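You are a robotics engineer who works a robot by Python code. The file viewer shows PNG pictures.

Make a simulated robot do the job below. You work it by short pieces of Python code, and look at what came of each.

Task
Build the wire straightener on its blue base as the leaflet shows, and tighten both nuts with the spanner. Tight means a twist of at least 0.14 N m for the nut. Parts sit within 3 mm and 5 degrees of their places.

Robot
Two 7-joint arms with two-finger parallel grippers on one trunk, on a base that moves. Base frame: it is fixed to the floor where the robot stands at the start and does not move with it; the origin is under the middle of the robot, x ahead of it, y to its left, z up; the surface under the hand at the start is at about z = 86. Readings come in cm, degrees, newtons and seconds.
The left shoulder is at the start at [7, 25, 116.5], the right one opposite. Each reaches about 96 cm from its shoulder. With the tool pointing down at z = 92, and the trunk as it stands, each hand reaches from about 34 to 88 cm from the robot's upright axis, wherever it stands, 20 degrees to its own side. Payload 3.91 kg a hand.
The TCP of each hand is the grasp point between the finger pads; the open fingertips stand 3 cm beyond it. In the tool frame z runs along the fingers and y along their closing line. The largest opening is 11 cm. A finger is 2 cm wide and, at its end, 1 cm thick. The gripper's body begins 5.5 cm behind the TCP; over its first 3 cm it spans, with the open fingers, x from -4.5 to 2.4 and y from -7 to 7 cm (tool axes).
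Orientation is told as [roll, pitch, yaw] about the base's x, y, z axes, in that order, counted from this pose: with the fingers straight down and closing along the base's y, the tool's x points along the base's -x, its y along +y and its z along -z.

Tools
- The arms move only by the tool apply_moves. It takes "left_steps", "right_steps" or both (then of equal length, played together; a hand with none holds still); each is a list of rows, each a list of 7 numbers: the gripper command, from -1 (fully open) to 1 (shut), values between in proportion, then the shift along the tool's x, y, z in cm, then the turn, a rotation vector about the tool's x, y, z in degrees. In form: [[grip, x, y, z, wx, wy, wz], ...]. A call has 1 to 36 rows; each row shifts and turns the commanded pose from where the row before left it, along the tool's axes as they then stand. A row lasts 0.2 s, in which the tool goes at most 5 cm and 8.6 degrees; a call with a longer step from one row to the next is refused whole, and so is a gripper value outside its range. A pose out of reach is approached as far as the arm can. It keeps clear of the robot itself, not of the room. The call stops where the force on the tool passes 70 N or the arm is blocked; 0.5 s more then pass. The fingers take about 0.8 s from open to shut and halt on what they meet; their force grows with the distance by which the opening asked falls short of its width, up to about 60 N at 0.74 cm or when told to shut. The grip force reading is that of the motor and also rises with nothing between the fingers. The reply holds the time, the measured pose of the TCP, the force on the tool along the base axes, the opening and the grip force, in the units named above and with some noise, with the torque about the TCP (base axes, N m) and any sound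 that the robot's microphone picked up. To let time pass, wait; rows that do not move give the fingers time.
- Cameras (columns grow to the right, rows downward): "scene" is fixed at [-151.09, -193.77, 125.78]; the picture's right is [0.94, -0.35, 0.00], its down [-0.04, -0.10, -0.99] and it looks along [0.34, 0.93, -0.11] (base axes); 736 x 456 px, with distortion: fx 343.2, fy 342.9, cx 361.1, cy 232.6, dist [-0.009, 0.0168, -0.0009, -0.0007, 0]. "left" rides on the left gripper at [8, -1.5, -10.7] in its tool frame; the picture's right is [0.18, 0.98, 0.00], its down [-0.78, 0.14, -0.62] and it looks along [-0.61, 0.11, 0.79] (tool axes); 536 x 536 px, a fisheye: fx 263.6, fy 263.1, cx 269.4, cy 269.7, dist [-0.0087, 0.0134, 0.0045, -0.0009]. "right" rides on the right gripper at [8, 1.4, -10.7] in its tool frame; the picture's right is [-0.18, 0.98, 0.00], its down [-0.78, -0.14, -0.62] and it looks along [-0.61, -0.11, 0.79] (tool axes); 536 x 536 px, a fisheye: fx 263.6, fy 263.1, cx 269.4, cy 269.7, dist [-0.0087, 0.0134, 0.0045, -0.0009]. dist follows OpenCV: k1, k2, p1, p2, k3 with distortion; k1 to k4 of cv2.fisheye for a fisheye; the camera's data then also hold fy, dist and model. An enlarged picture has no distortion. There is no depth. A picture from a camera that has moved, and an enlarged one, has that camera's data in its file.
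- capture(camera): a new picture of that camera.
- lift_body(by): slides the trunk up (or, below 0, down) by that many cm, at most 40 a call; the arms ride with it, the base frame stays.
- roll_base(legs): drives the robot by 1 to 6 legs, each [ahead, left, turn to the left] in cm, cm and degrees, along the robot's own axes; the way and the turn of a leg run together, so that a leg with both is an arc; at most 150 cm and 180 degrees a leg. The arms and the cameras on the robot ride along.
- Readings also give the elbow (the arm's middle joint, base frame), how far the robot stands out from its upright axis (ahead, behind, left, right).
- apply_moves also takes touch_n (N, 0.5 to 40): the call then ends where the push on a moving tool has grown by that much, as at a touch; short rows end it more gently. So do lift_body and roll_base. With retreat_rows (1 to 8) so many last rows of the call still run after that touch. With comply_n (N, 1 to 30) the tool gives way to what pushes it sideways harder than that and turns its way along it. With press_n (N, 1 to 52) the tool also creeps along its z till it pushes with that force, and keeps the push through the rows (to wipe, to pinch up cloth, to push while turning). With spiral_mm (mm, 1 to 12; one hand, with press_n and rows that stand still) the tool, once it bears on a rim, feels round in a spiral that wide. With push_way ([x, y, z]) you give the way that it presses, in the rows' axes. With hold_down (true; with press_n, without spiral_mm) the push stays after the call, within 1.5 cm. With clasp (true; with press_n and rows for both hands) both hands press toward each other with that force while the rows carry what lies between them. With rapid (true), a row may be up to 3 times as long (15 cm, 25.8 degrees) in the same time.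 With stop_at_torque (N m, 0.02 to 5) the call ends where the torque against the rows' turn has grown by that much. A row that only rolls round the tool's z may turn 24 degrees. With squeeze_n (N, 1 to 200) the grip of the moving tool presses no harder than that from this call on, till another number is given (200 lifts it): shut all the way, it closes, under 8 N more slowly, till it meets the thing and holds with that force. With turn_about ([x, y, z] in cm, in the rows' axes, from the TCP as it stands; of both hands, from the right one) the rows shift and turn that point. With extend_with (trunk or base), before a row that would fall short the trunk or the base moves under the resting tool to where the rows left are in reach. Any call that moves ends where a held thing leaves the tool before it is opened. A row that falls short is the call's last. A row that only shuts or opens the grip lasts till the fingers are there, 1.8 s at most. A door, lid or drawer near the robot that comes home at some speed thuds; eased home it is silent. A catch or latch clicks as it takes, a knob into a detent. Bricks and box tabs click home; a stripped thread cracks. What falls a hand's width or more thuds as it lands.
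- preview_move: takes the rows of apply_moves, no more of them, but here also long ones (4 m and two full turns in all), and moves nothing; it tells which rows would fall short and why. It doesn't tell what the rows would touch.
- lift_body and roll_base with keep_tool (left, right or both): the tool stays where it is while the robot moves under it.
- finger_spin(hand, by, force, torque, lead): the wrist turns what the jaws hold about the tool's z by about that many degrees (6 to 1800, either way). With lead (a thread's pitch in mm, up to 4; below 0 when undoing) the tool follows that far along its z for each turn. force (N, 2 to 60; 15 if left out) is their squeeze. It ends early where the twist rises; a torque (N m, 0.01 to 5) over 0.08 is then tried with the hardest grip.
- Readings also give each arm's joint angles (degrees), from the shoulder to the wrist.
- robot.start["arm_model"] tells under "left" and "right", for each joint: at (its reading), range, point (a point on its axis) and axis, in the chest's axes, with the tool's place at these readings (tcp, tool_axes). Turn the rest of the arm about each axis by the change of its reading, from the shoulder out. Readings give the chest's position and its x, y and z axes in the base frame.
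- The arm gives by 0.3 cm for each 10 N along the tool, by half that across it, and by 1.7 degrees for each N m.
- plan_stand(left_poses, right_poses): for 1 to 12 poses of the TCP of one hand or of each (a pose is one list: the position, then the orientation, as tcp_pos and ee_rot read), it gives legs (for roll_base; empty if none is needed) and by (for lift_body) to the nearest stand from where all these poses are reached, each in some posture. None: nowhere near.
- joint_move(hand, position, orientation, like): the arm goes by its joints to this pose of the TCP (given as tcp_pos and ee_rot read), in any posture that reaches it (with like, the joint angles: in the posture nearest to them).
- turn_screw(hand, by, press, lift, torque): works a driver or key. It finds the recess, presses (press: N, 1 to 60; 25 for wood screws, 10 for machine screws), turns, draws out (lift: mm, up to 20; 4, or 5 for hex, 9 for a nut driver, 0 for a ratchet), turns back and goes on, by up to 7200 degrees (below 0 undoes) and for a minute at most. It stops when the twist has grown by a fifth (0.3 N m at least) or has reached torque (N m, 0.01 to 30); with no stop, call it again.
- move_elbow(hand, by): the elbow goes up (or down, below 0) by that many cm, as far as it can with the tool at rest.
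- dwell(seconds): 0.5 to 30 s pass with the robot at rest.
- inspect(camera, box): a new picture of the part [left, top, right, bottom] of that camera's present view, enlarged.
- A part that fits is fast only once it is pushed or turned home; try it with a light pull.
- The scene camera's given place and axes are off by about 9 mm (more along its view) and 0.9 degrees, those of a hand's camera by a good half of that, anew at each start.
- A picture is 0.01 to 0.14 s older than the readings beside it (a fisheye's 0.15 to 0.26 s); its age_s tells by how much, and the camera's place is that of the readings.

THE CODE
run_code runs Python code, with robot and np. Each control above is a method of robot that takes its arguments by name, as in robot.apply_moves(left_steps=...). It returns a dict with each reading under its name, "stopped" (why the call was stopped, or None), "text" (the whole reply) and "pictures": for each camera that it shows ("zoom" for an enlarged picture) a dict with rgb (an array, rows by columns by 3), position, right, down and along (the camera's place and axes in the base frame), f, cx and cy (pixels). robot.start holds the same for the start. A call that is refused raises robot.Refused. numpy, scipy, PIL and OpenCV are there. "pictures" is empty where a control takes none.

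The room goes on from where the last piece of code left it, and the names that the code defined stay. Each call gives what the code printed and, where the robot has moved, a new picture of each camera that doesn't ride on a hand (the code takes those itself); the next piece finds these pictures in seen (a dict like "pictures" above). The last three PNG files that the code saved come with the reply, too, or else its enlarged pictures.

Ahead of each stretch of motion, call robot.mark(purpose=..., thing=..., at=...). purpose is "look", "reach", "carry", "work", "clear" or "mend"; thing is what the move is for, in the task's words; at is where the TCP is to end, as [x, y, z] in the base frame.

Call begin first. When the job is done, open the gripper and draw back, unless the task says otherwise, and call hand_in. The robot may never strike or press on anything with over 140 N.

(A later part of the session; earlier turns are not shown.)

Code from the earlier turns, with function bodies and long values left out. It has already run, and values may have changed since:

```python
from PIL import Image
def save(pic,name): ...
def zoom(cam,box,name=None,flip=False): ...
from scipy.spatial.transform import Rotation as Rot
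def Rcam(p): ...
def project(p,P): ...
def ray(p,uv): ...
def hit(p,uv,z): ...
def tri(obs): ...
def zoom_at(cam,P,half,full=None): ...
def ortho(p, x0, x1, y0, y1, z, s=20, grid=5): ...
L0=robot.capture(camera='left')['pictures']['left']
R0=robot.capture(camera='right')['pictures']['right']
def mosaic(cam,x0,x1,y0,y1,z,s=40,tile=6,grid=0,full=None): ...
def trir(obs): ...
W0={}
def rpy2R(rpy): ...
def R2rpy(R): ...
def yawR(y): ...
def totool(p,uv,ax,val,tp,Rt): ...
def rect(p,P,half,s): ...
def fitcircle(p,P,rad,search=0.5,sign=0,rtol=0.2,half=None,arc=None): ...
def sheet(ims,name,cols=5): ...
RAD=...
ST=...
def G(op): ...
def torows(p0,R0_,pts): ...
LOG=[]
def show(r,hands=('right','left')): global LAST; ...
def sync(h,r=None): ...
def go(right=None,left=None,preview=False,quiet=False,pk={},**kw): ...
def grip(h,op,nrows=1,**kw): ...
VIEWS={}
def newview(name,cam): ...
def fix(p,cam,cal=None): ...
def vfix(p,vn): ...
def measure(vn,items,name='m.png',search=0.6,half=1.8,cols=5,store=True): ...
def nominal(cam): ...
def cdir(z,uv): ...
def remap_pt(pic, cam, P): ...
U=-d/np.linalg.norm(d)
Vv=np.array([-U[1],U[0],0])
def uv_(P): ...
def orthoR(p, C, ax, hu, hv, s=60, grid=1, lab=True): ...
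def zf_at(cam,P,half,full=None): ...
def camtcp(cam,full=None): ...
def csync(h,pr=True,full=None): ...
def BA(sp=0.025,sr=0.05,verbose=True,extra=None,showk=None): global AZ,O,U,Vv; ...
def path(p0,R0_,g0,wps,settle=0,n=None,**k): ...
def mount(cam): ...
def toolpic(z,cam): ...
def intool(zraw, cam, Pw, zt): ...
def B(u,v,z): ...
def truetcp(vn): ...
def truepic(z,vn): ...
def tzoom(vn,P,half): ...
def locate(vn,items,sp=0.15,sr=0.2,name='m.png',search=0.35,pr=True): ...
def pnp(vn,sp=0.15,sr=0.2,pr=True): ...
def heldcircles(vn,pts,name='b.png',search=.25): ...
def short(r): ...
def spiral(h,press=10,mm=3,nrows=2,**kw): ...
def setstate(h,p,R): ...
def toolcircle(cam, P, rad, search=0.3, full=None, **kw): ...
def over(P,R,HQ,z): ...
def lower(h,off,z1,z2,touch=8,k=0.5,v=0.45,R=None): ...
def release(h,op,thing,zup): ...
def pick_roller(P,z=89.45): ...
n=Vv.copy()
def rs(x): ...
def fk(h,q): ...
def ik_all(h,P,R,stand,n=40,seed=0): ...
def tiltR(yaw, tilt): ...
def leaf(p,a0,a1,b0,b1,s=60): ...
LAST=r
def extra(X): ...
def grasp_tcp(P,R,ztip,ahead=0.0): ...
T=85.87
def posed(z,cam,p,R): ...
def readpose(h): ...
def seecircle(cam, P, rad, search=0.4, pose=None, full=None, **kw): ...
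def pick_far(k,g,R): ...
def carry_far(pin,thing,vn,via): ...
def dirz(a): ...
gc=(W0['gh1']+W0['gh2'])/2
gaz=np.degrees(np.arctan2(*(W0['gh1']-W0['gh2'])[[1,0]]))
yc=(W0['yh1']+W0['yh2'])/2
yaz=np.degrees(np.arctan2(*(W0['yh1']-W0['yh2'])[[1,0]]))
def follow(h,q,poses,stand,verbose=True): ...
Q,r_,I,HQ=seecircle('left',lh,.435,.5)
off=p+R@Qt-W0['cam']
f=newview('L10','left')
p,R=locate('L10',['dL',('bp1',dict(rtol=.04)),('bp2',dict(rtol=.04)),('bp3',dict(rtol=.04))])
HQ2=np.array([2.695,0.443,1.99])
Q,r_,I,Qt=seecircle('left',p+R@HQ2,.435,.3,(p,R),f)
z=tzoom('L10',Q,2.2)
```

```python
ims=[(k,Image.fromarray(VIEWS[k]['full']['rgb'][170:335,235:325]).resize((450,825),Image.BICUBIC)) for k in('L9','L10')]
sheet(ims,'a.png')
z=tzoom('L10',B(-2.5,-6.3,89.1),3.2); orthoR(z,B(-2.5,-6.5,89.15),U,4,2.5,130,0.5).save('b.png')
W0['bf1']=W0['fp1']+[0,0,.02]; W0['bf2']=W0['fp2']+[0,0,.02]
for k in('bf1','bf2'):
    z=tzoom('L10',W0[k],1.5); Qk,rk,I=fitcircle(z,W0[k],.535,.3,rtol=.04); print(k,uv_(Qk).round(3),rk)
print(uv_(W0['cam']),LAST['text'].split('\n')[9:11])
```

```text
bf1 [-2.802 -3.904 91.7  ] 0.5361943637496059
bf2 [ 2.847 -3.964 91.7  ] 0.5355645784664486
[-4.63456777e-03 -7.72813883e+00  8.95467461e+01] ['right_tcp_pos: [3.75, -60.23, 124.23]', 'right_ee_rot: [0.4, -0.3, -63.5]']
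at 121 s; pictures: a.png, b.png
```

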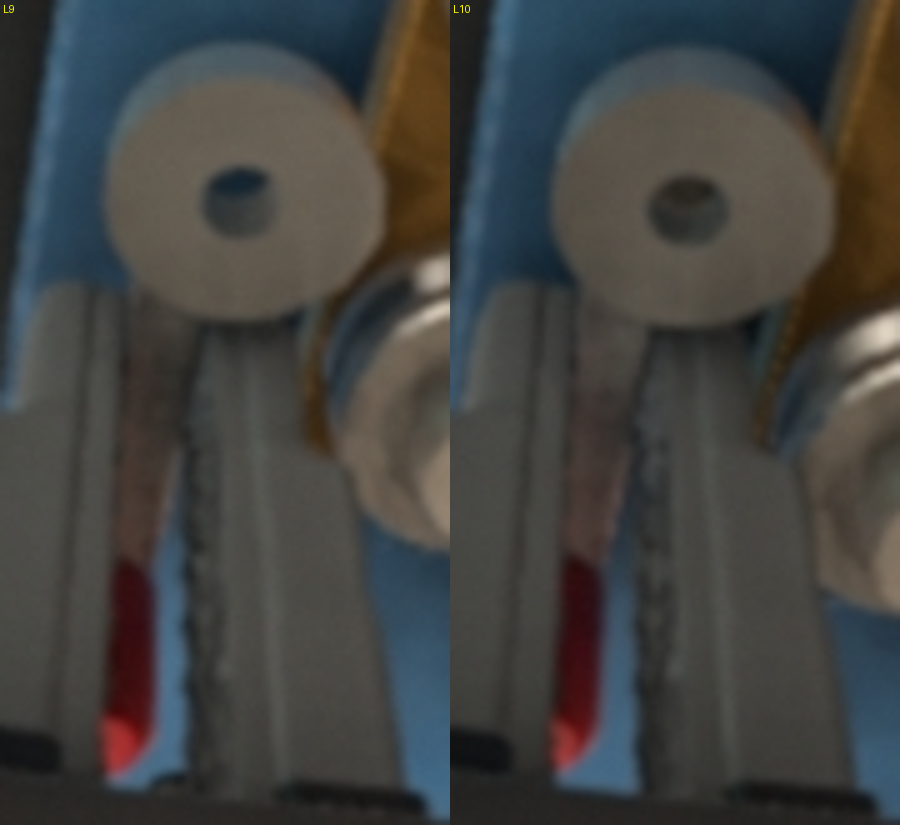

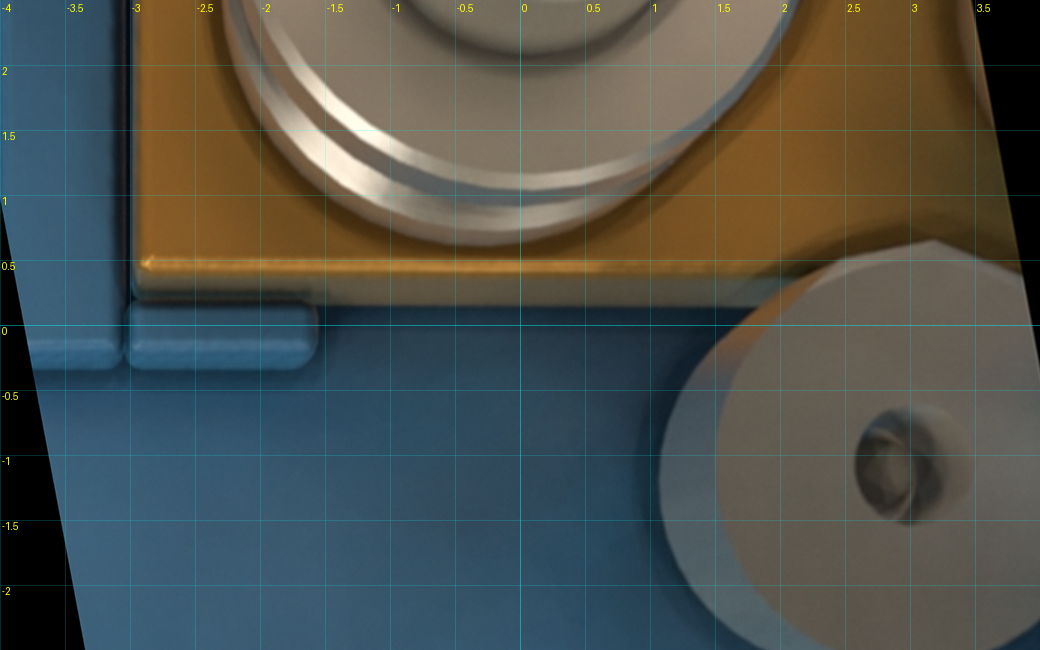

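```python
p0=ST['left']['p'].copy(); R0_=ST['left']['R'].copy(); piv=p0+R0_@np.array([2.7,0.43,2.6])
R1_=Rot.from_euler('z',-14,degrees=True).as_matrix()@R0_@Rot.from_euler('y',-2.0,degrees=True).as_matrix()
print('disc goes down if negative:',(R1_@[1,0,0])[2])
p1=piv-0.08*Vv-0.03*U-R1_@np.array([2.7,0.43,2.6])
robot.mark(purpose='mend',thing='lever with the red knob',at=[float(p1[0]),float(p1[1]),91.1])
r=go(left=[(p1+[0,0,0.08],R1_),(p1-[0,0,1.3],R1_)],pk=dict(v=0.3,w=5,blend=0.05,ease=0),touch_n=7)
f=newview('L11','left'); save(f,'a.png')
p,R=readpose('left')
Q,r_,I,Qt=seecircle('left',p+R@HQ2,.435,.3,(p,R),f); I.save('b.png'); print(Qt.round(3),r_,(Q-W0['cam']).round(3))
```

```text
disc goes down if negative: -0.036643655551677534
stopped: None t 122.4
left pos [34.46, -31.1, 91.06] rot [0.2, -2.1, -120.8] F [1.2, -1.4, 2.4] T [0.0, 0.02, -0.06] open 0.89 gf 49.0 
   q [79.9, 19.5, -117.3, 108.5, -111.7, 62.9, -157.6] elbow [59.92, -8.43, 126.39] cmd [ 34.44 -31.13  90.9 ] [-1.000e-01 -2.100e+00 -1.204e+02]
[2.638 0.473 1.992] 0.43567688772437063 [-0.154 -0.171 -0.573]
at 122 s; pictures: scene, a.png, b.png
```

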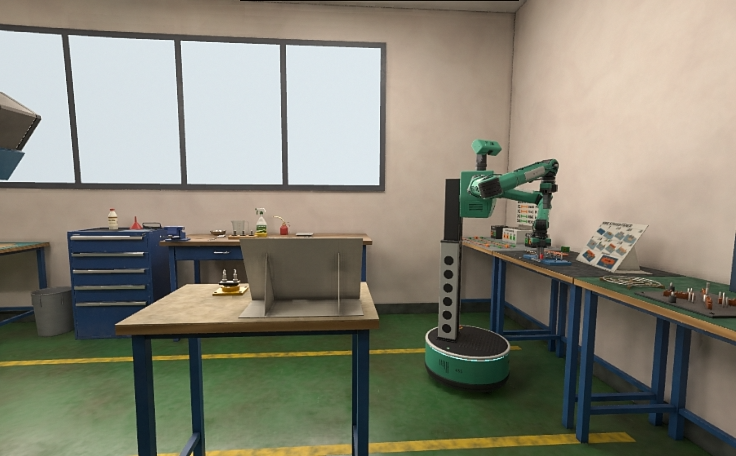

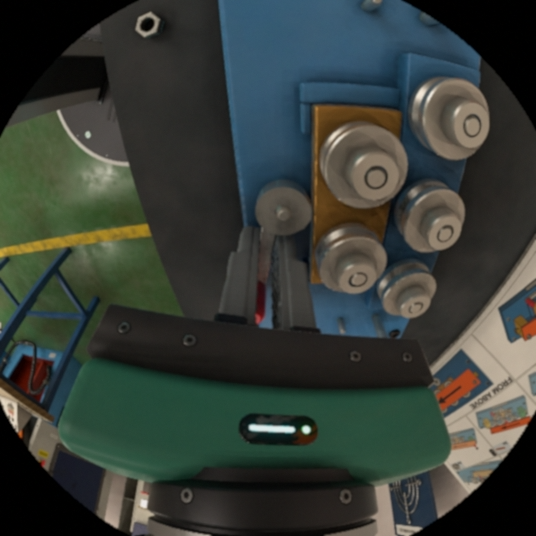

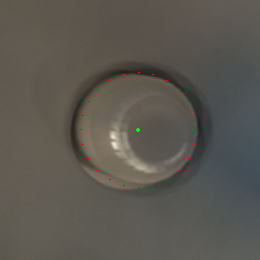

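```python
def arc(h,piv,deg,shift=(0,0,0),step=3.0,**kw):
    p0=ST[h]['p'].copy(); R0_=ST[h]['R'].copy(); N=max(1,int(np.ceil(abs(deg)/step))); pts=[]
    for i in range(1,N+1):
        Rz=Rot.from_euler('z',deg*i/N,degrees=True).as_matrix(); pts.append((piv+Rz@(p0-piv)+np.array(shift)*min(1,2*i/N),Rz@R0_,ST[h]['g']))
    pts+=[pts[-1]]*kw.pop('settle',0)
    r=robot.apply_moves(**{h+'_steps':torows(p0,R0_,pts)},**kw); ST[h].update(p=pts[-1][0],R=pts[-1][1])
    if r['stopped']: sync(h,r)
    show(r,(h,)); LOG.append(r); return r
piv=ST['left']['p']+ST['left']['R']@np.array([2.66,0.46,2.6])
robot.mark(purpose='work',thing='lever with the red knob',at=[35.1,-31.5,91.1])
r=arc('left',piv,13.6,shift=0.05*Vv+[0,0,0.17],step=3.5,settle=2)
f=newview('L12','left'); save(f,'a.png')
p,R=locate('L12',['dL',('bp1',dict(rtol=.04)),('bp2',dict(rtol=.04)),('bp3',dict(rtol=.04))]); VIEWS['L12']['obs']={}
z=tzoom('L12',B(1,-7.5,88.6),4); orthoR(z,B(2,-7.73,88.6),U,5,2.5,110,0.5).save('b.png')
```

```text
stopped: None t 123.7
left pos [35.07, -31.23, 90.97] rot [0.1, -2.2, -107.3] F [0.5, -2.7, -0.7] T [-0.02, 0.01, -0.02] open 0.88 gf 48.9 
   q [78.5, 20.5, -115.4, 108.0, -112.6, 64.4, -145.3] elbow [60.18, -7.5, 125.6] cmd [ 35.   -31.49  91.07] [-1.000e-01 -2.100e+00 -1.068e+02]
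res {'dL': 0.007, 'bp1': 0.013, 'bp2': 0.007, 'bp3': 0.007} dv [-0.03 -0.15 -0.01] [ 0.03 -0.    0.03] 
true tcp [ 35.14  -31.338  91.125] [ 6.0000e-02 -2.2600e+00 -1.0716e+02] uv [ 2.606 -8.19  91.125]
at 124 s; pictures: scene, a.png, m.png, b.png
```

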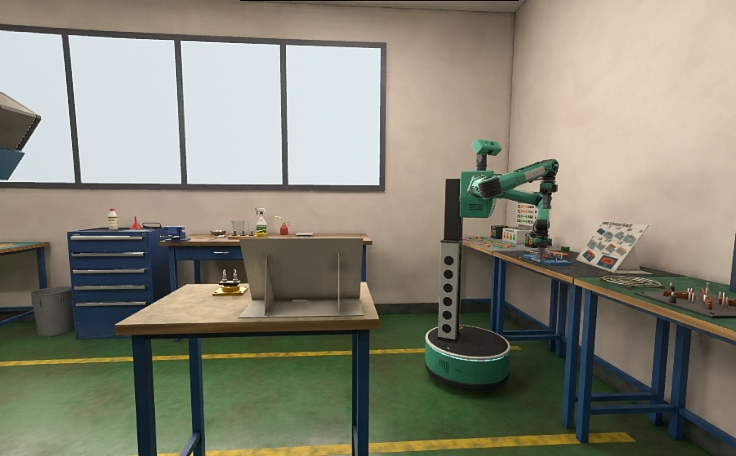

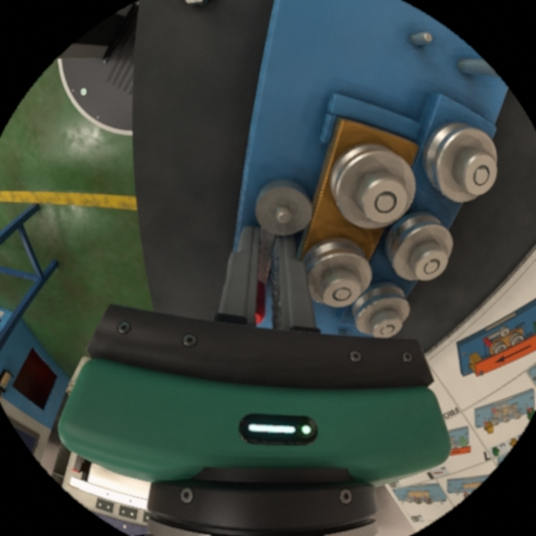

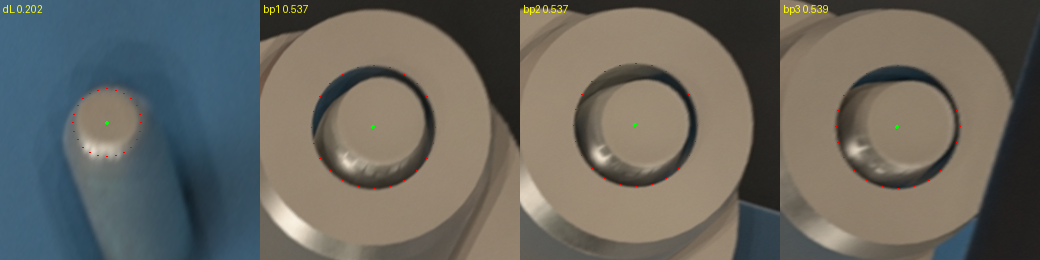

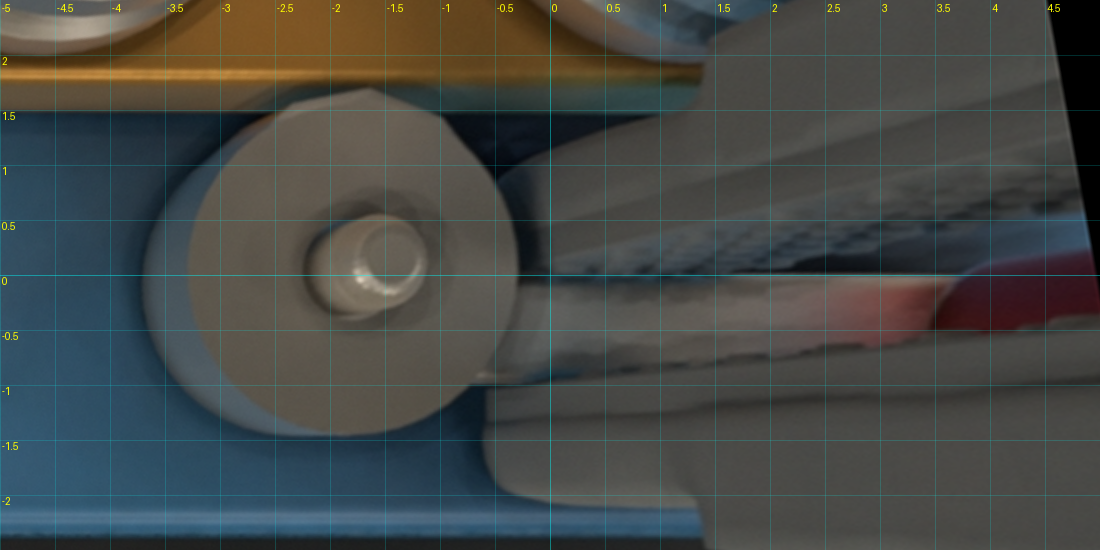

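```python
release('left',1.45,'lever with the red knob',99)
p=ST['left']['p'].copy(); Rg=yawR(gaz-90)
gg=np.array([gc[0],gc[1],90.3])
wl=[(p+[0,0,8.5],ST['left']['R'],G(1.45)),([62,-17,103],yawR(-35),G(7.4)),(gg+[0,0,10]-4*n,Rg,G(7.4)),(gg+[0,0,4.5]-0.7*n,Rg,G(7.4))]
go(left=wl+[(gg,Rg)],preview=True)
robot.mark(purpose='reach',thing='green guide',at=[float(x) for x in gg])
go(left=wl,pk=dict(v=4.2,w=8,blend=3,ease=3,settle=2))
f=newview('L13','left'); save(f,'a.png'); VIEWS['L13']['w']=3
m=measure('L13',['gh1','gh2'],search=0.4)
```

```text
stopped: None t 124.3
left pos [35.18, -31.39, 91.13] rot [0.0, -2.2, -107.3] F [-0.1, -0.2, -0.5] T [0.03, -0.01, -0.01] open 1.49 gf 0.1 
   q [78.5, 20.5, -115.5, 108.1, -112.6, 64.4, -145.3] elbow [60.18, -7.5, 125.6] cmd [ 35.   -31.49  91.07] [-1.000e-01 -2.100e+00 -1.068e+02]
26 rows; every row is in reach
stopped: None t 130.1
left pos [90.26, -4.8, 94.76] rot [-0.2, 0.0, 29.6] F [-0.2, -0.5, 0.6] T [-0.04, -0.01, 0.01] open 7.42 gf 0.1 
   q [78.3, 59.1, -105.7, 58.6, -81.3, 64.5, -105.3] elbow [64.56, 18.05, 129.24] cmd [89.83 -4.49 94.8 ] [ 0.   0.  30.2]
gh1 [89.536 -3.569 89.715] d [-0.15 -0.28] r 0.457
gh2 [91.167 -6.354 89.734] d [-0.15 -0.26] r 0.354
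at 130 s; pictures: scene, a.png, m.png
```

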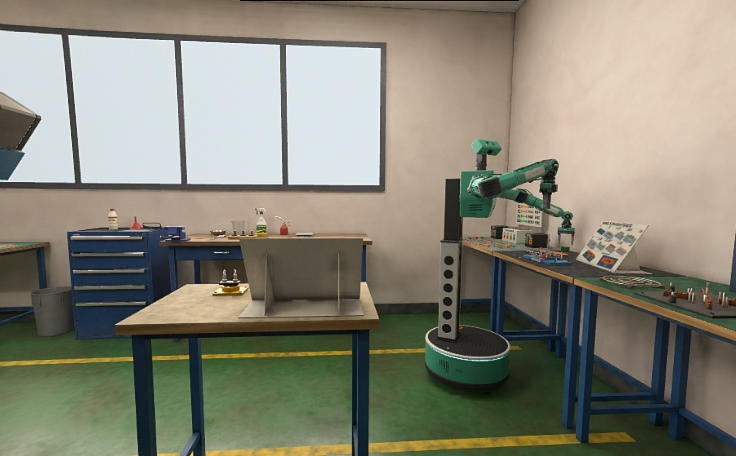

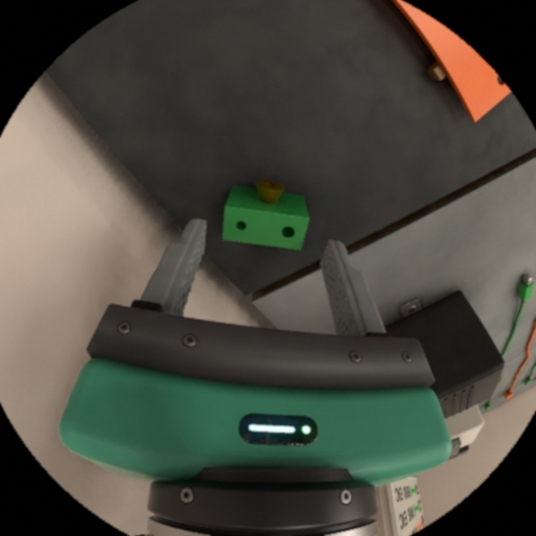

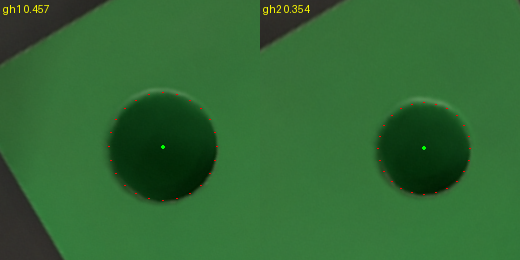

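```python
VIEWS['L13']['obs']={}
def twoholes(Pa,ra,Pb,rb,pose=None,full=None,search=.4,cam='left'):
    full=full or robot.capture(camera=cam)['pictures'][cam]
    A=seecircle(cam,Pa,ra,search,pose,full,rtol=.1); Bq=seecircle(cam,Pb,rb,search,pose,full,rtol=.1)
    sheet([('a',A[2]),('b',Bq[2])],'b.png'); d=A[0]-Bq[0]
    print('a',A[0].round(3),A[3].round(3),round(A[1],3),'b',Bq[0].round(3),Bq[3].round(3),round(Bq[1],3),'spacing',np.linalg.norm(d).round(3),'az',np.degrees(np.arctan2(d[1],d[0])).round(2))
    return A,Bq
A,Bq=twoholes(m['gh1'],.45,m['gh2'],.35,full=f)
c=(A[0]+Bq[0])/2; trk=np.array(LAST['left_tcp_pos'])-ST['left']['p']
gg=np.array([c[0],c[1],90.3])-0.4*trk*[1,1,0]
go(left=[(gg+[0,0,2.5],Rg),(gg,Rg,G(7.0))],pk=dict(v=2,blend=1.5,settle=1))
A,Bq=twoholes(A[0],.45,Bq[0],.35)
ct=(A[3]+Bq[3])/2
if abs(ct[1])<.6 and abs(ct[0])<.6 and abs(A[1]-.45)<.03:
    grip('left',None,squeeze_n=40)
    p,R=readpose('left')
    A,Bq=twoholes(p+R@(A[3]-[0,ct[1],0]),.45,p+R@(Bq[3]-[0,ct[1],0]),.35)
save(robot.capture(camera='left')['pictures']['left'],'a.png')
```

```text
a [89.64  -3.431 89.715] [-0.137  1.514  5.04 ] 0.457 b [91.285 -6.208 89.734] [-0.195 -1.713  5.032] 0.357 spacing 3.228 az 120.64
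stopped: None t 131.4
left pos [90.6, -4.9, 90.42] rot [0.0, 0.1, 29.6] F [0.9, 0.2, -1.3] T [-0.02, -0.01, 0.0] open 6.96 gf 0.1 
   q [75.3, 55.1, -108.3, 52.2, -77.1, 60.8, -108.7] elbow [65.02, 15.58, 126.81] cmd [90.29 -4.69 90.3 ] [ 0.   0.  30.2]
a [89.448 -3.462 89.715] [0.29  1.819 0.706] 0.449 b [91.066 -6.205 89.734] [ 0.238 -1.365  0.687] 0.351 spacing 3.185 az 120.53
stopped: None t 132.4
left pos [90.59, -4.88, 90.42] rot [0.0, 0.0, 29.9] F [-1.0, -0.5, -0.2] T [-0.01, 0.03, -0.02] open 5.57 gf 37.9 
   q [75.4, 55.2, -108.4, 52.5, -77.3, 60.7, -107.9] elbow [65.08, 15.7, 127.35] cmd [90.29 -4.69 90.3 ] [ 0.   0.  30.2]
a [89.677 -3.507 89.714] [0.107 1.646 0.706] 0.459 b [91.282 -6.336 89.733] [ 0.126 -1.607  0.687] 0.358 spacing 3.253 az 119.58
at 132 s; pictures: scene, b.png, a.png
```

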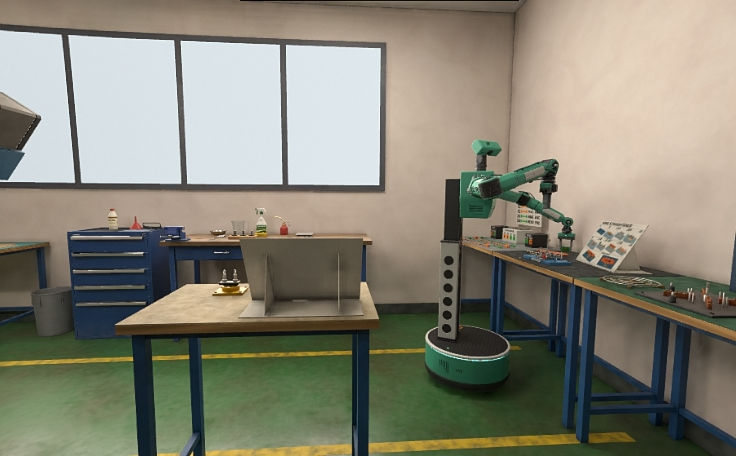

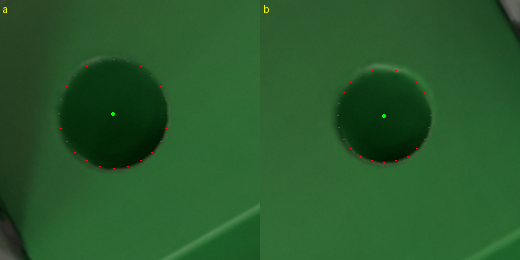

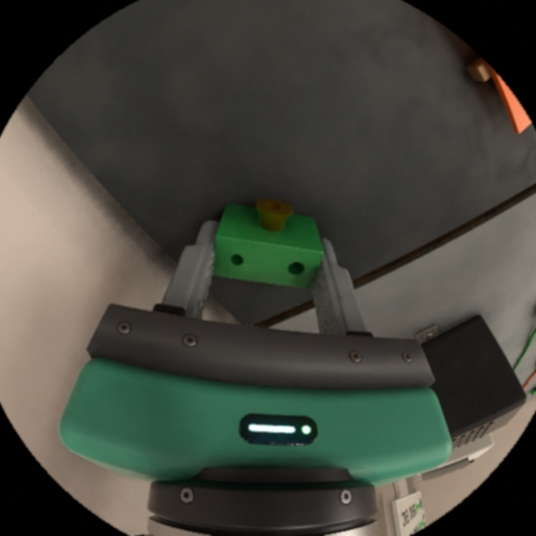

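```python
o_,_=mount('left'); HA=o_+(A[3]-o_)/1.004; HB=o_+(Bq[3]-o_)/1.004
Rgrasp=readpose('left')[1]
def place_pose(Rgrasp,HA,HB,stud,dowel):
    d=Rgrasp@(HA-HB); e=W0[stud]-W0[dowel]
    da=np.degrees(np.arctan2(e[1],e[0])-np.arctan2(d[1],d[0])); R=Rot.from_euler('z',da,degrees=True).as_matrix()@Rgrasp
    return W0[stud]-R@HA,R
t0_,Rp=place_pose(Rgrasp,HA,HB,'studL','dL'); t=t0_+[0,0,3.85+0.6]; print(t,R2rpy(Rp))
p=ST['left']['p'].copy()
wl=[(p+[0,0,7]-2*n,Rg),([66,-12,103],yawR(-40)),(t+[0,0,5],Rp),(t,Rp)]
go(left=wl+[(t-[0,0,6.2],Rp)],preview=True)
robot.mark(purpose='carry',thing='green guide',at=[float(t[0]),float(t[1]),92.5])
go(left=wl,pk=dict(v=4.0,w=7.5,blend=3,ease=3,settle=2))
f=newview('L14','left'); save(f,'a.png')
p,R=locate('L14',['dL','nutB','cam',('bp1',dict(rtol=.04)),('bp2',dict(rtol=.04)),('bp3',dict(rtol=.04))])
```

```text
[ 45.25772359 -20.53991499  98.64776063] [   0.           0.        -106.5912922]
25 rows; every row is in reach
stopped: None t 138.7
left pos [45.5, -20.46, 98.83] rot [0.2, -0.3, -106.7] F [0.3, -0.3, -1.6] T [0.0, 0.01, -0.02] open 5.57 gf 38.3 
   q [84.9, 44.8, -113.5, 123.0, -109.1, 69.6, -157.6] elbow [65.52, 7.82, 131.24] cmd [ 45.26 -20.54  98.65] [   0.     0.  -106.6]
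res {'dL': 0.019, 'nutB': 0.014, 'cam': 0.216, 'bp1': 0.249, 'bp2': 0.016, 'bp3': 0.165} dv [-0.22 -0.08  0.05] [-0.05 -0.21  0.06] 
true tcp [ 45.399 -20.436  98.857] [   0.51   -0.17 -106.82] uv [-10.799  -1.528  98.857]
at 139 s; pictures: scene, a.png, m.png
```

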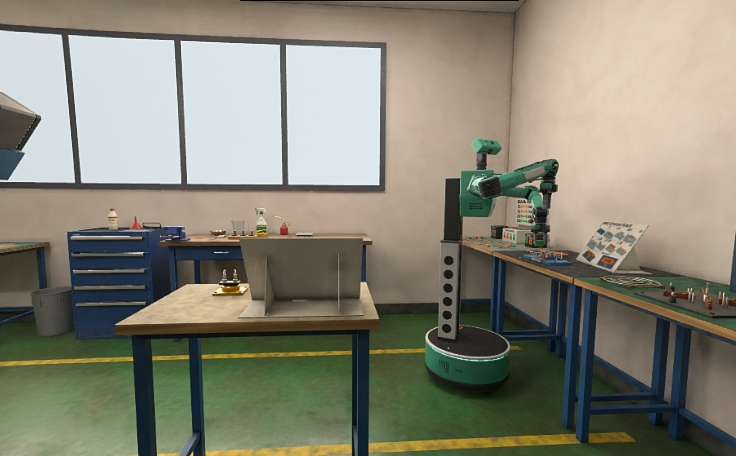

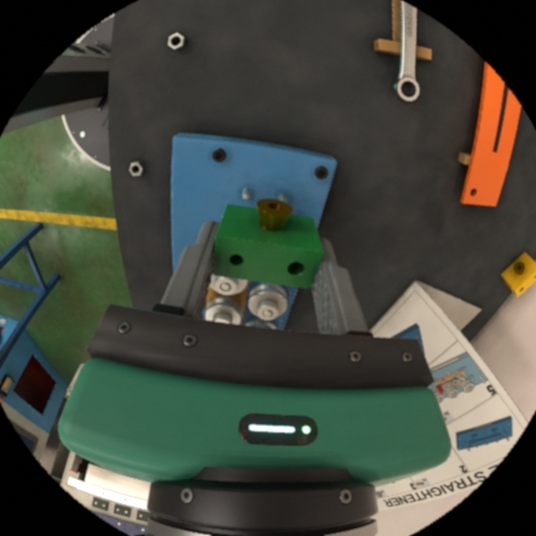

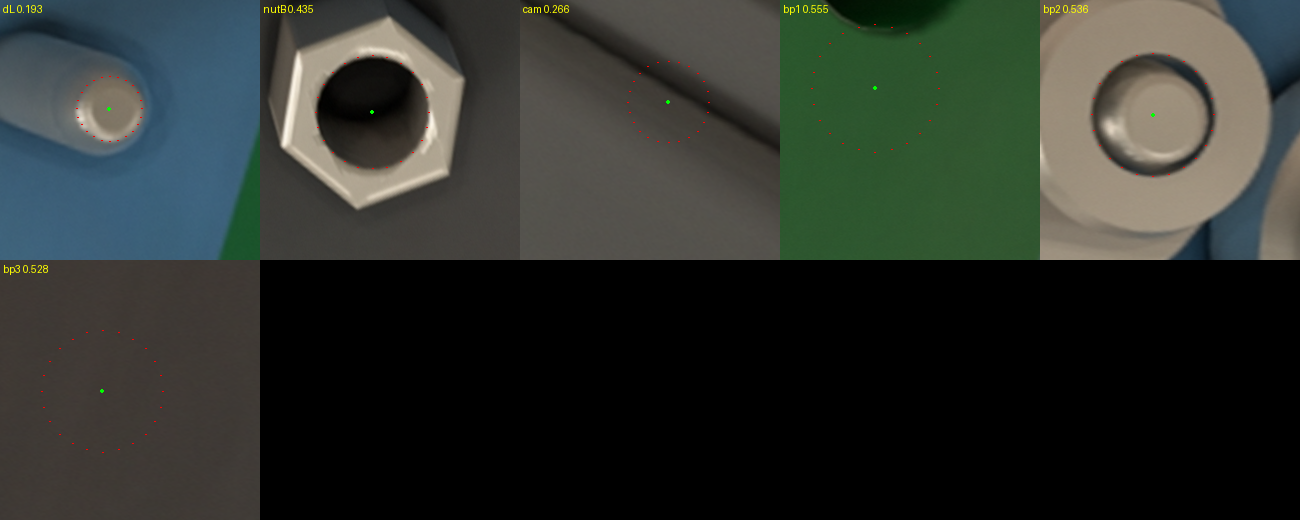

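```python
for k in('cam','bp1','bp3'): VIEWS['L14']['obs'].pop(k)
W0['ring'],e=trir([remap_pt(L0,'left',[78-487/25,11-565/25,88]),remap_pt(R0,'right',[78-478/25,11-531/25,88])]); print(W0['ring'],e)
W0['bf1']=B(-2.80,-3.90,91.7); RAD['bf1']=.535; RAD['ring']=1.03
measure('L14',['nutA',('bf1',dict(rtol=.04)),('ring',dict(rtol=.05))],search=.4)
ringobs=VIEWS['L14']['obs'].pop('ring')
p,R=pnp('L14')
A,Bq=twoholes(p+R@HA,.45,p+R@HB,.35,(p,R),f,.25)
ax=R@Rgrasp.T@np.array([0,0,-1.]); print('axis',ax)
offA=A[0]+ax*3.85-W0['studL']; offB=Bq[0]+ax*3.85-W0['dL']; print('offsets',offA.round(3),offB.round(3),'read-cmd',(LAST['left_tcp_pos']-ST['left']['p']).round(3))
zR=tzoom('L14',W0['ring'],2.0); orthoR(zR,W0['ring'],[0,-1,0],2,2,150,0.5).save('c.png')
```

```text
[ 58.18902091 -11.47284193  87.64134142] 0.01074673852758674
nutA [39.976 -5.625 86.472] d [0.14 0.13] r 0.435
bf1 [ 40.978 -27.223  91.7  ] d [0.17 0.18] r 0.534
ring [ 58.382 -11.378  87.641] d [0.19 0.1 ] r 1.035
res {'dL': 0.014, 'nutB': 0.011, 'bp2': 0.012, 'nutA': 0.007, 'bf1': 0.031} dv [-0.13 -0.08  0.01] [-0.1   0.01  0.02] 
true tcp [ 45.441 -20.445  98.83 ] [   0.31   -0.28 -106.86] uv [-10.803  -1.486  98.83 ]
a [ 47.053 -20.779  98.177] [0.151 1.637 0.66 ] 0.453 b [ 43.954 -19.822  98.179] [ 0.169 -1.607  0.641] 0.354 spacing 3.243 az -17.17
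axis [ 0.00379731 -0.00629634 -0.99997297]
offsets [0.204 0.068 0.79 ] [0.18  0.09  5.101] read-cmd [0.242 0.08  0.182]
at 139 s; pictures: m.png, b.png, c.png
```

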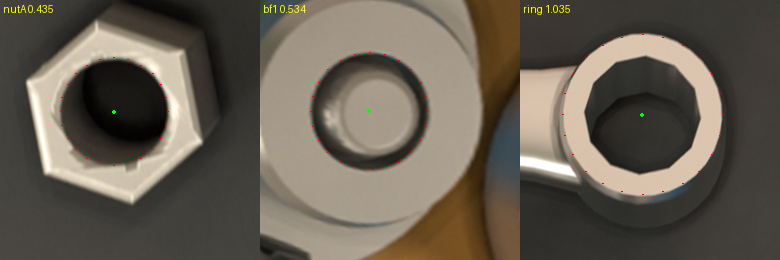

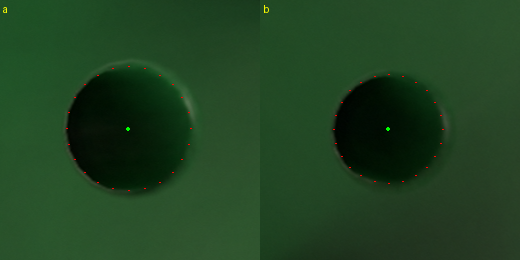

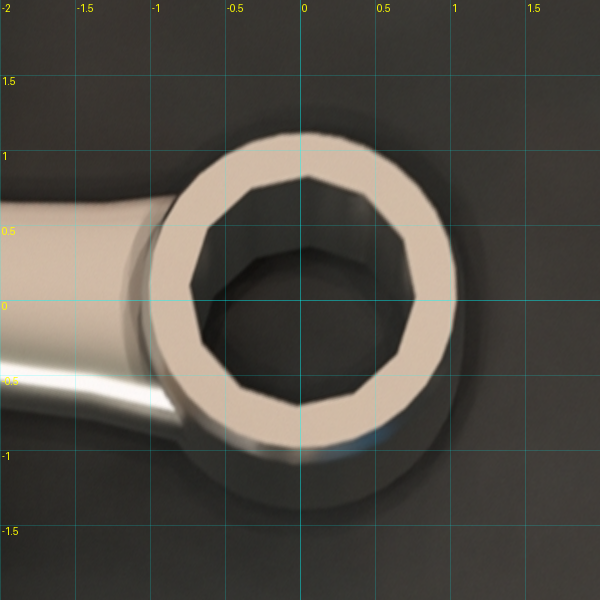

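```python
ST['left']['p']=ST['left']['p']+[0.15,0.15,0]
import re
def go(right=None,left=None,preview=False,quiet=False,pk={},**kw):
    W={h:w for h,w in(('right',right),('left',left)) if w is not None}
    pts={h:path(ST[h]['p'],ST[h]['R'],ST[h]['g'],w,**pk) for h,w in W.items()}
    N=max(len(x) for x in pts.values())
    if len(W)>1: pts={h:path(ST[h]['p'],ST[h]['R'],ST[h]['g'],w,**{**pk,'n':N}) for h,w in W.items()}
    rows={h:torows(ST[h]['p'],ST[h]['R'],x) for h,x in pts.items()}
    if preview:
        if N>36:
            k=int(np.ceil(N/36)); rows={h:torows(ST[h]['p'],ST[h]['R'],x[::-1][::k][::-1]) for h,x in pts.items()}
        r=robot.preview_move(**{h+'_steps':x for h,x in rows.items()}); print(N,'rows;',r['text']); return r
    for a in range(0,N,36):
        start={h:(ST[h]['p'].copy(),ST[h]['R'].copy()) for h in W}
        r=robot.apply_moves(**{h+'_steps':x[a:a+36] for h,x in rows.items()},**kw)
        for h in W:
            q,Q,g=pts[h][min(a+36,N)-1]; ST[h].update(p=q,R=Q,g=g)
            if r['stopped']:
                mm=re.search(r'row (\d+)',r['stopped'])
                if mm and "row's line" in r['stopped']:
                    i=a+int(mm.group(1))-1; pa=pts[h][i-1][0] if i>a else start[h][0]; pb=pts[h][i][0]; d=pb-pa; L=np.linalg.norm(d)
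                    ST[h].update(p=pa+d/L*((np.array(r[h+'_tcp_pos'])-pa)@d/L) if L>1e-3 else pb,R=pts[h][i][1],g=pts[h][i][2])
                else: sync(h,r)
        if r['stopped']: break
    LOG.append(r)
    if not quiet: show(r,tuple(W))
    else: globals()['LAST']=r
    return r
z0=ST['left']['p'][2]
r=lower('left',(offA+offB)/2,z0-0.5,92.2,touch=14,k=0.6,v=0.5,R=Rot.from_euler('z',0.2,degrees=True).as_matrix()@ST['left']['R'])
f=newview('L15','left'); save(f,'a.png')
```

```text
stopped: None t 141.6
left pos [45.25, -20.56, 92.35] rot [0.0, -0.2, -106.8] F [-0.3, -2.2, 5.0] T [0.05, 0.12, -0.02] open 5.57 gf 38.1 
   q [78.3, 42.1, -115.7, 117.5, -115.6, 65.3, -157.0] elbow [64.83, 6.43, 127.7] cmd [ 45.27 -20.51  92.2 ] [   0.     0.  -106.4]
at 142 s; pictures: scene, a.png
```

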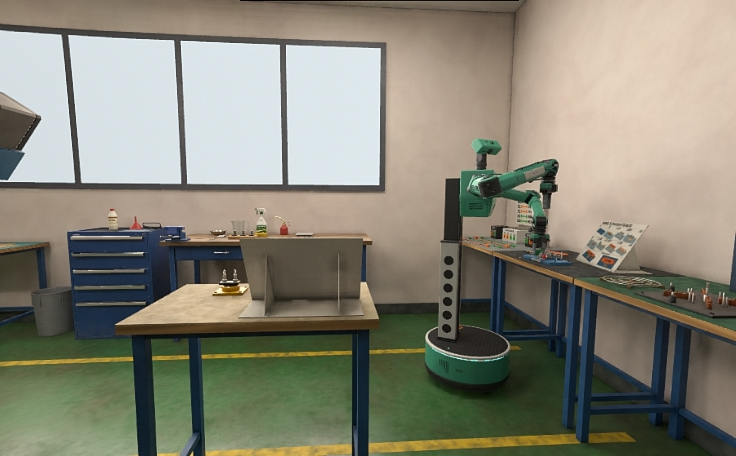

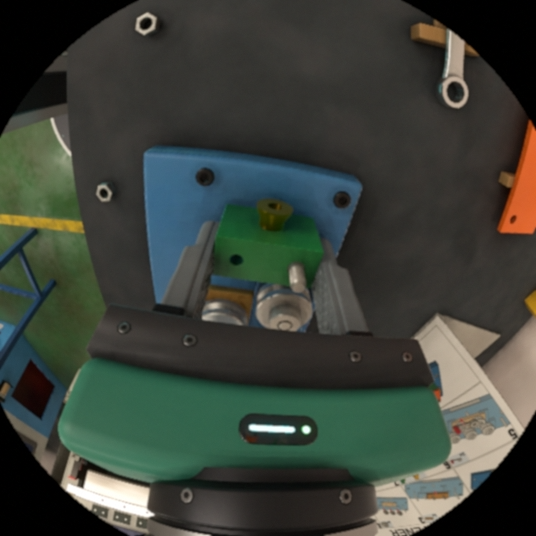

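```python
release('left',6.3,'green guide',100)
p=ST['left']['p'].copy(); Ryl=tiltR(yaz-90,10)
gy=grasp_tcp(yc,Ryl,T+1.45,-0.15); back=dirz(yaz+90)
wl=[(p+[0,0,8],ST['left']['R'],G(6.3)),([62,-19,103],tiltR(-70,4),G(7.4)),([77,-27,100.5],Ryl,G(7.4)),(gy+[0,0,4.5]+1.0*back,Ryl,G(7.4))]
go(left=wl+[(gy,Ryl)],preview=True)
robot.mark(purpose='reach',thing='yellow guide',at=[float(x) for x in gy])
go(left=wl,pk=dict(v=3.8,w=8,blend=3,ease=3,settle=2))
f=newview('L16','left'); save(f,'a.png')
A,Bq=twoholes(W0['yh2'],.45,W0['yh1'],.35,full=f,search=.5)
```

```text
stopped: None t 142.3
left pos [45.18, -20.74, 92.32] rot [0.0, 0.0, -106.8] F [0.8, 0.3, -0.5] T [0.01, -0.03, 0.05] open 6.29 gf 0.1 
   q [78.3, 42.0, -115.6, 117.3, -115.2, 65.4, -157.2] elbow [64.83, 6.43, 127.7] cmd [ 45.26 -20.55  92.34] [   0.     0.  -106.4]
17 rows; every row is in reach
stopped: None t 146.2
left pos [82.44, -33.46, 94.91] rot [-0.3, -10.2, -43.4] F [0.0, -0.4, -0.2] T [0.05, 0.0, -0.01] open 7.4 gf 0.0 
   q [77.9, 32.6, -102.2, 50.6, -90.1, 59.3, -156.7] elbow [63.35, -0.2, 127.24] cmd [ 82.51 -33.14  94.77] [  0.  -10.  -43.2]
a [ 82.586 -35.69   89.862] [-0.719 -1.493  5.266] 0.447 b [ 84.757 -33.361  89.83 ] [-0.69   1.691  5.277] 0.349 spacing 3.184 az -132.98
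at 146 s; pictures: scene, a.png, b.png
```

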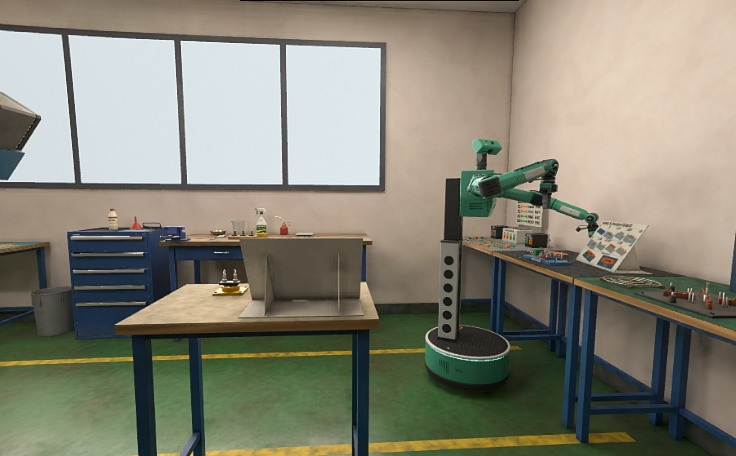

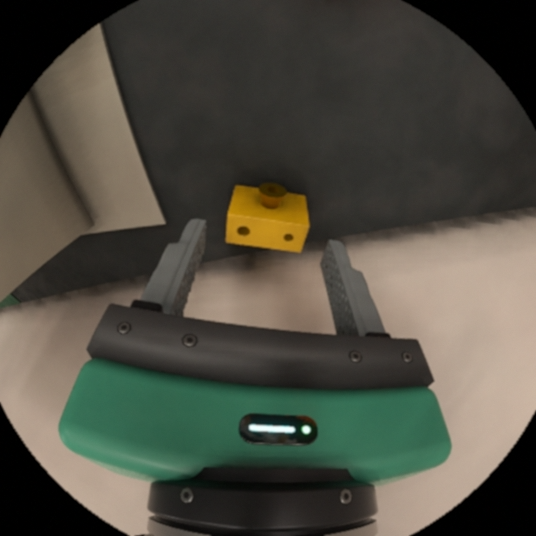

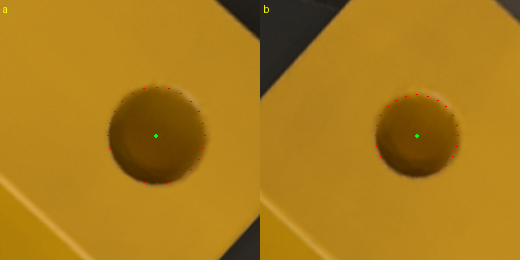

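```python
def rescale(A,Bq,cam='left',L=3.24):
    o_,_=mount(cam); s=L/np.linalg.norm(A[3]-Bq[3]); return o_+(A[3]-o_)*s,o_+(Bq[3]-o_)*s
p,R=readpose('left'); a_,b_=rescale(A,Bq); Pa,Pb=p+R@a_,p+R@b_; c=(Pa+Pb)/2; print(c)
trk=p-ST['left']['p']; gy=grasp_tcp(c,Ryl,T+1.4,-0.15)-0.6*trk*[1,1,0]
go(left=[(gy+[0,0,2.5],Ryl),(gy,Ryl,G(7.0))],pk=dict(v=2,blend=1.5,settle=2))
A,Bq=twoholes(Pa,.45,Pb,.35)
ct=(A[3]+Bq[3])/2
if abs(ct[1])<.6 and abs(ct[0])<.8 and abs(A[1]-.45)<.03:
    grip('left',None,squeeze_n=40)
    p,R=readpose('left')
    A,Bq=twoholes(p+R@(A[3]-[0,ct[1],0]),.45,p+R@(Bq[3]-[0,ct[1],0]),.35)
    HA,HB=rescale(A,Bq); Rgrasp=R; print(HA,HB,(p+R@HA))
save(robot.capture(camera='left')['pictures']['left'],'a.png')
```

```text
[ 83.83948911 -34.65082982  89.60127748]
stopped: None t 148.3
left pos [83.28, -34.3, 90.06] rot [0.0, -10.2, -43.4] F [0.5, -0.1, -0.6] T [0.02, -0.02, -0.03] open 6.98 gf 0.1 
   q [72.9, 26.5, -100.7, 38.2, -88.3, 56.7, -163.0] elbow [61.26, -3.54, 123.77] cmd [ 83.39 -34.    90.22] [  0.  -10.  -43.2]
a [ 82.758 -35.622  89.618] [-0.442 -1.319  0.529] 0.449 b [ 84.977 -33.254  89.585] [-0.422  1.926  0.559] 0.351 spacing 3.245 az -133.14
stopped: None t 149.8
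left pos [83.23, -34.25, 90.21] rot [-0.1, -10.1, -43.6] F [-0.1, 0.5, -0.2] T [0.02, 0.02, 0.01] open 5.59 gf 37.5 
   q [73.0, 26.6, -100.7, 38.6, -88.3, 56.8, -163.0] elbow [61.26, -3.61, 123.78] cmd [ 83.39 -34.    90.22] [  0.  -10.  -43.2]
a [ 82.407 -35.687  89.769] [-0.312 -1.607  0.506] 0.45 b [ 84.67  -33.382  89.731] [-0.353  1.623  0.546] 0.351 spacing 3.231 az -134.47
[-0.33748487 -1.60797158  0.53797846] [-0.37915863  1.6315057   0.57860158] [ 82.42903963 -35.70897709  89.74230586]
at 150 s; pictures: scene, b.png, a.png
```

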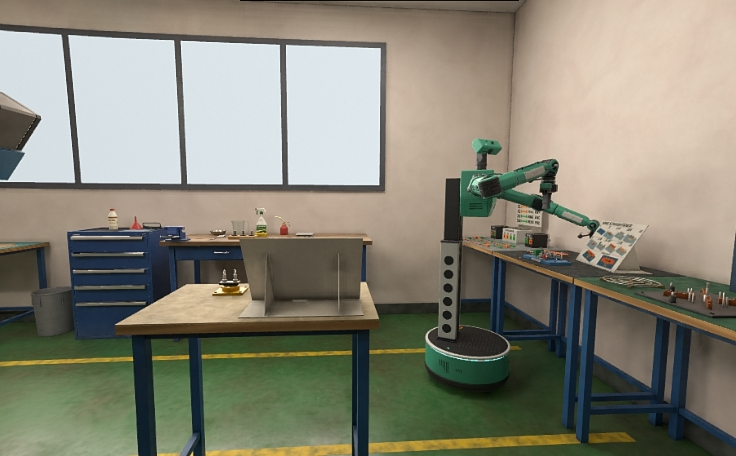

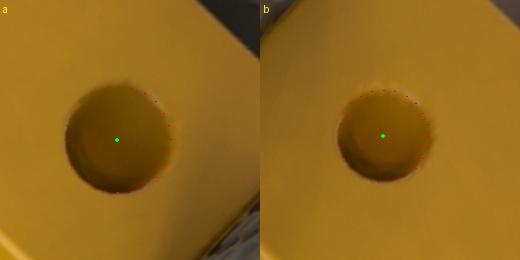

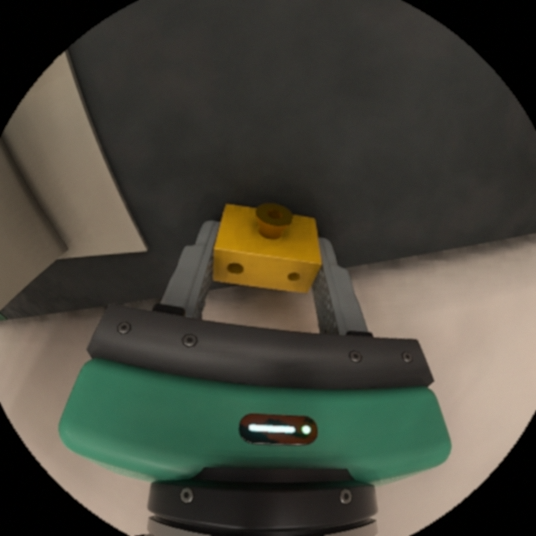

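```python
o_,_=mount('left')
def atz(P,z): return o_+(P-o_)*(z-o_[2])/(P[2]-o_[2])
HA,HB=atz(HA,.56),atz(HB,.56); print(HA,HB)
t0_,Rp=place_pose(Rgrasp,HA,HB,'studR','dR'); t=t0_+[0,0,3.85+0.6]; print(t,R2rpy(Rp))
p=ST['left']['p'].copy()
wl=[(p+[0,0,5.5]+1.5*back,Ryl),([75,-25,101],Ryl),([58,-24,104],tiltR(10,10)),(t+[0,0,5],Rp),(t,Rp)]
go(left=wl+[(t-[0,0,6.2],Rp)],preview=True)
robot.mark(purpose='carry',thing='yellow guide',at=[float(t[0]),float(t[1]),92.3])
go(left=wl,pk=dict(v=4.0,w=7.5,blend=3,ease=3,settle=2))
f=newview('L17','left'); save(f,'a.png')
```

```text
[-0.3550168  -1.60840227  0.56      ] [-0.3643339   1.62648279  0.56      ]
[ 38.93485043 -41.52566891  98.46881853] [ -0.1        -10.1         73.31786701]
25 rows; every row is in reach
stopped: None t 155.9
left pos [38.67, -41.66, 98.38] rot [-0.3, -10.0, 73.0] F [0.0, -0.1, -2.6] T [-0.01, -0.01, -0.01] open 5.59 gf 37.5 
   q [77.2, 10.8, -99.0, 86.1, -99.6, 87.5, 16.8] elbow [56.32, -13.42, 125.41] cmd [ 38.93 -41.53  98.47] [ -0.1 -10.1  73.3]
at 156 s; pictures: scene, a.png
```

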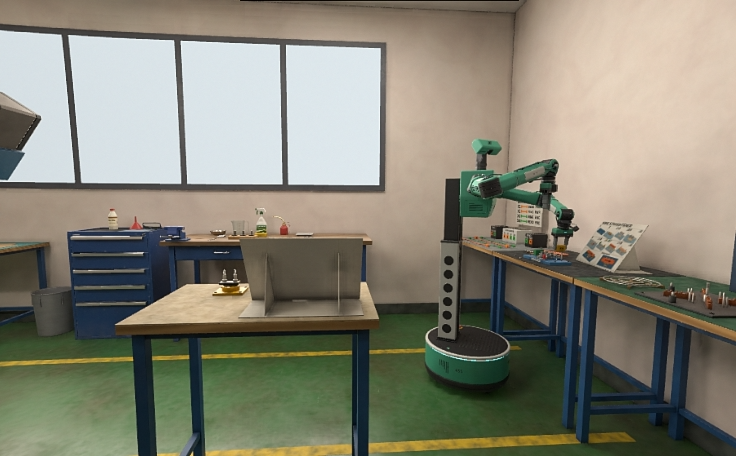

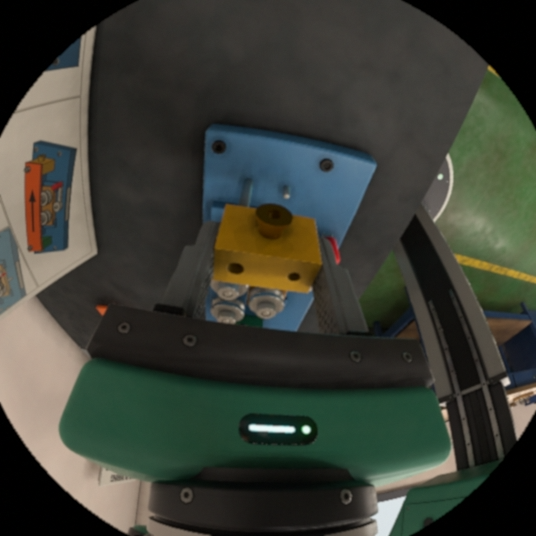

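```python
p,R=locate('L17',['dR',('bp1',dict(rtol=.04)),('bf1',dict(rtol=.04))],search=.45)
A,Bq=twoholes(p+R@HA,.45,p+R@HB,.35,(p,R),f,.25)
ax=R@Rgrasp.T@np.array([0,0,-1.]); print('axis',ax)
offA=A[0]+ax*3.85-W0['studR']; offB=Bq[0]+ax*3.85-W0['dR']; print('offsets',offA.round(3),offB.round(3),'read-cmd',(LAST['left_tcp_pos']-ST['left']['p']).round(3))
z=tzoom('L17',B(11.5,-1.6,88),4); orthoR(z,B(10.8,-1.62,87.97),Vv,4,4,100,0.5).save('c.png')
```

```text
res {'dR': 0.007, 'bp1': 0.022, 'bf1': 0.035} dv [-0.06 -0.1   0.1 ] [0.03 0.01 0.09] 
true tcp [ 38.643 -41.882  98.514] [ -0.31 -10.02  72.92] uv [11.684 -1.785 98.514]
a [ 40.316 -41.924  98.033] [-0.361 -1.609  0.561] 0.458 b [ 37.226 -40.959  98.017] [-0.373  1.628  0.562] 0.36 spacing 3.237 az -17.35
axis [ 0.00308503 -0.0023751  -0.99999242]
offsets [-0.277 -0.374  0.65 ] [-0.294 -0.34   4.941] read-cmd [-0.265 -0.134 -0.089]
at 156 s; pictures: m.png, b.png, c.png
```

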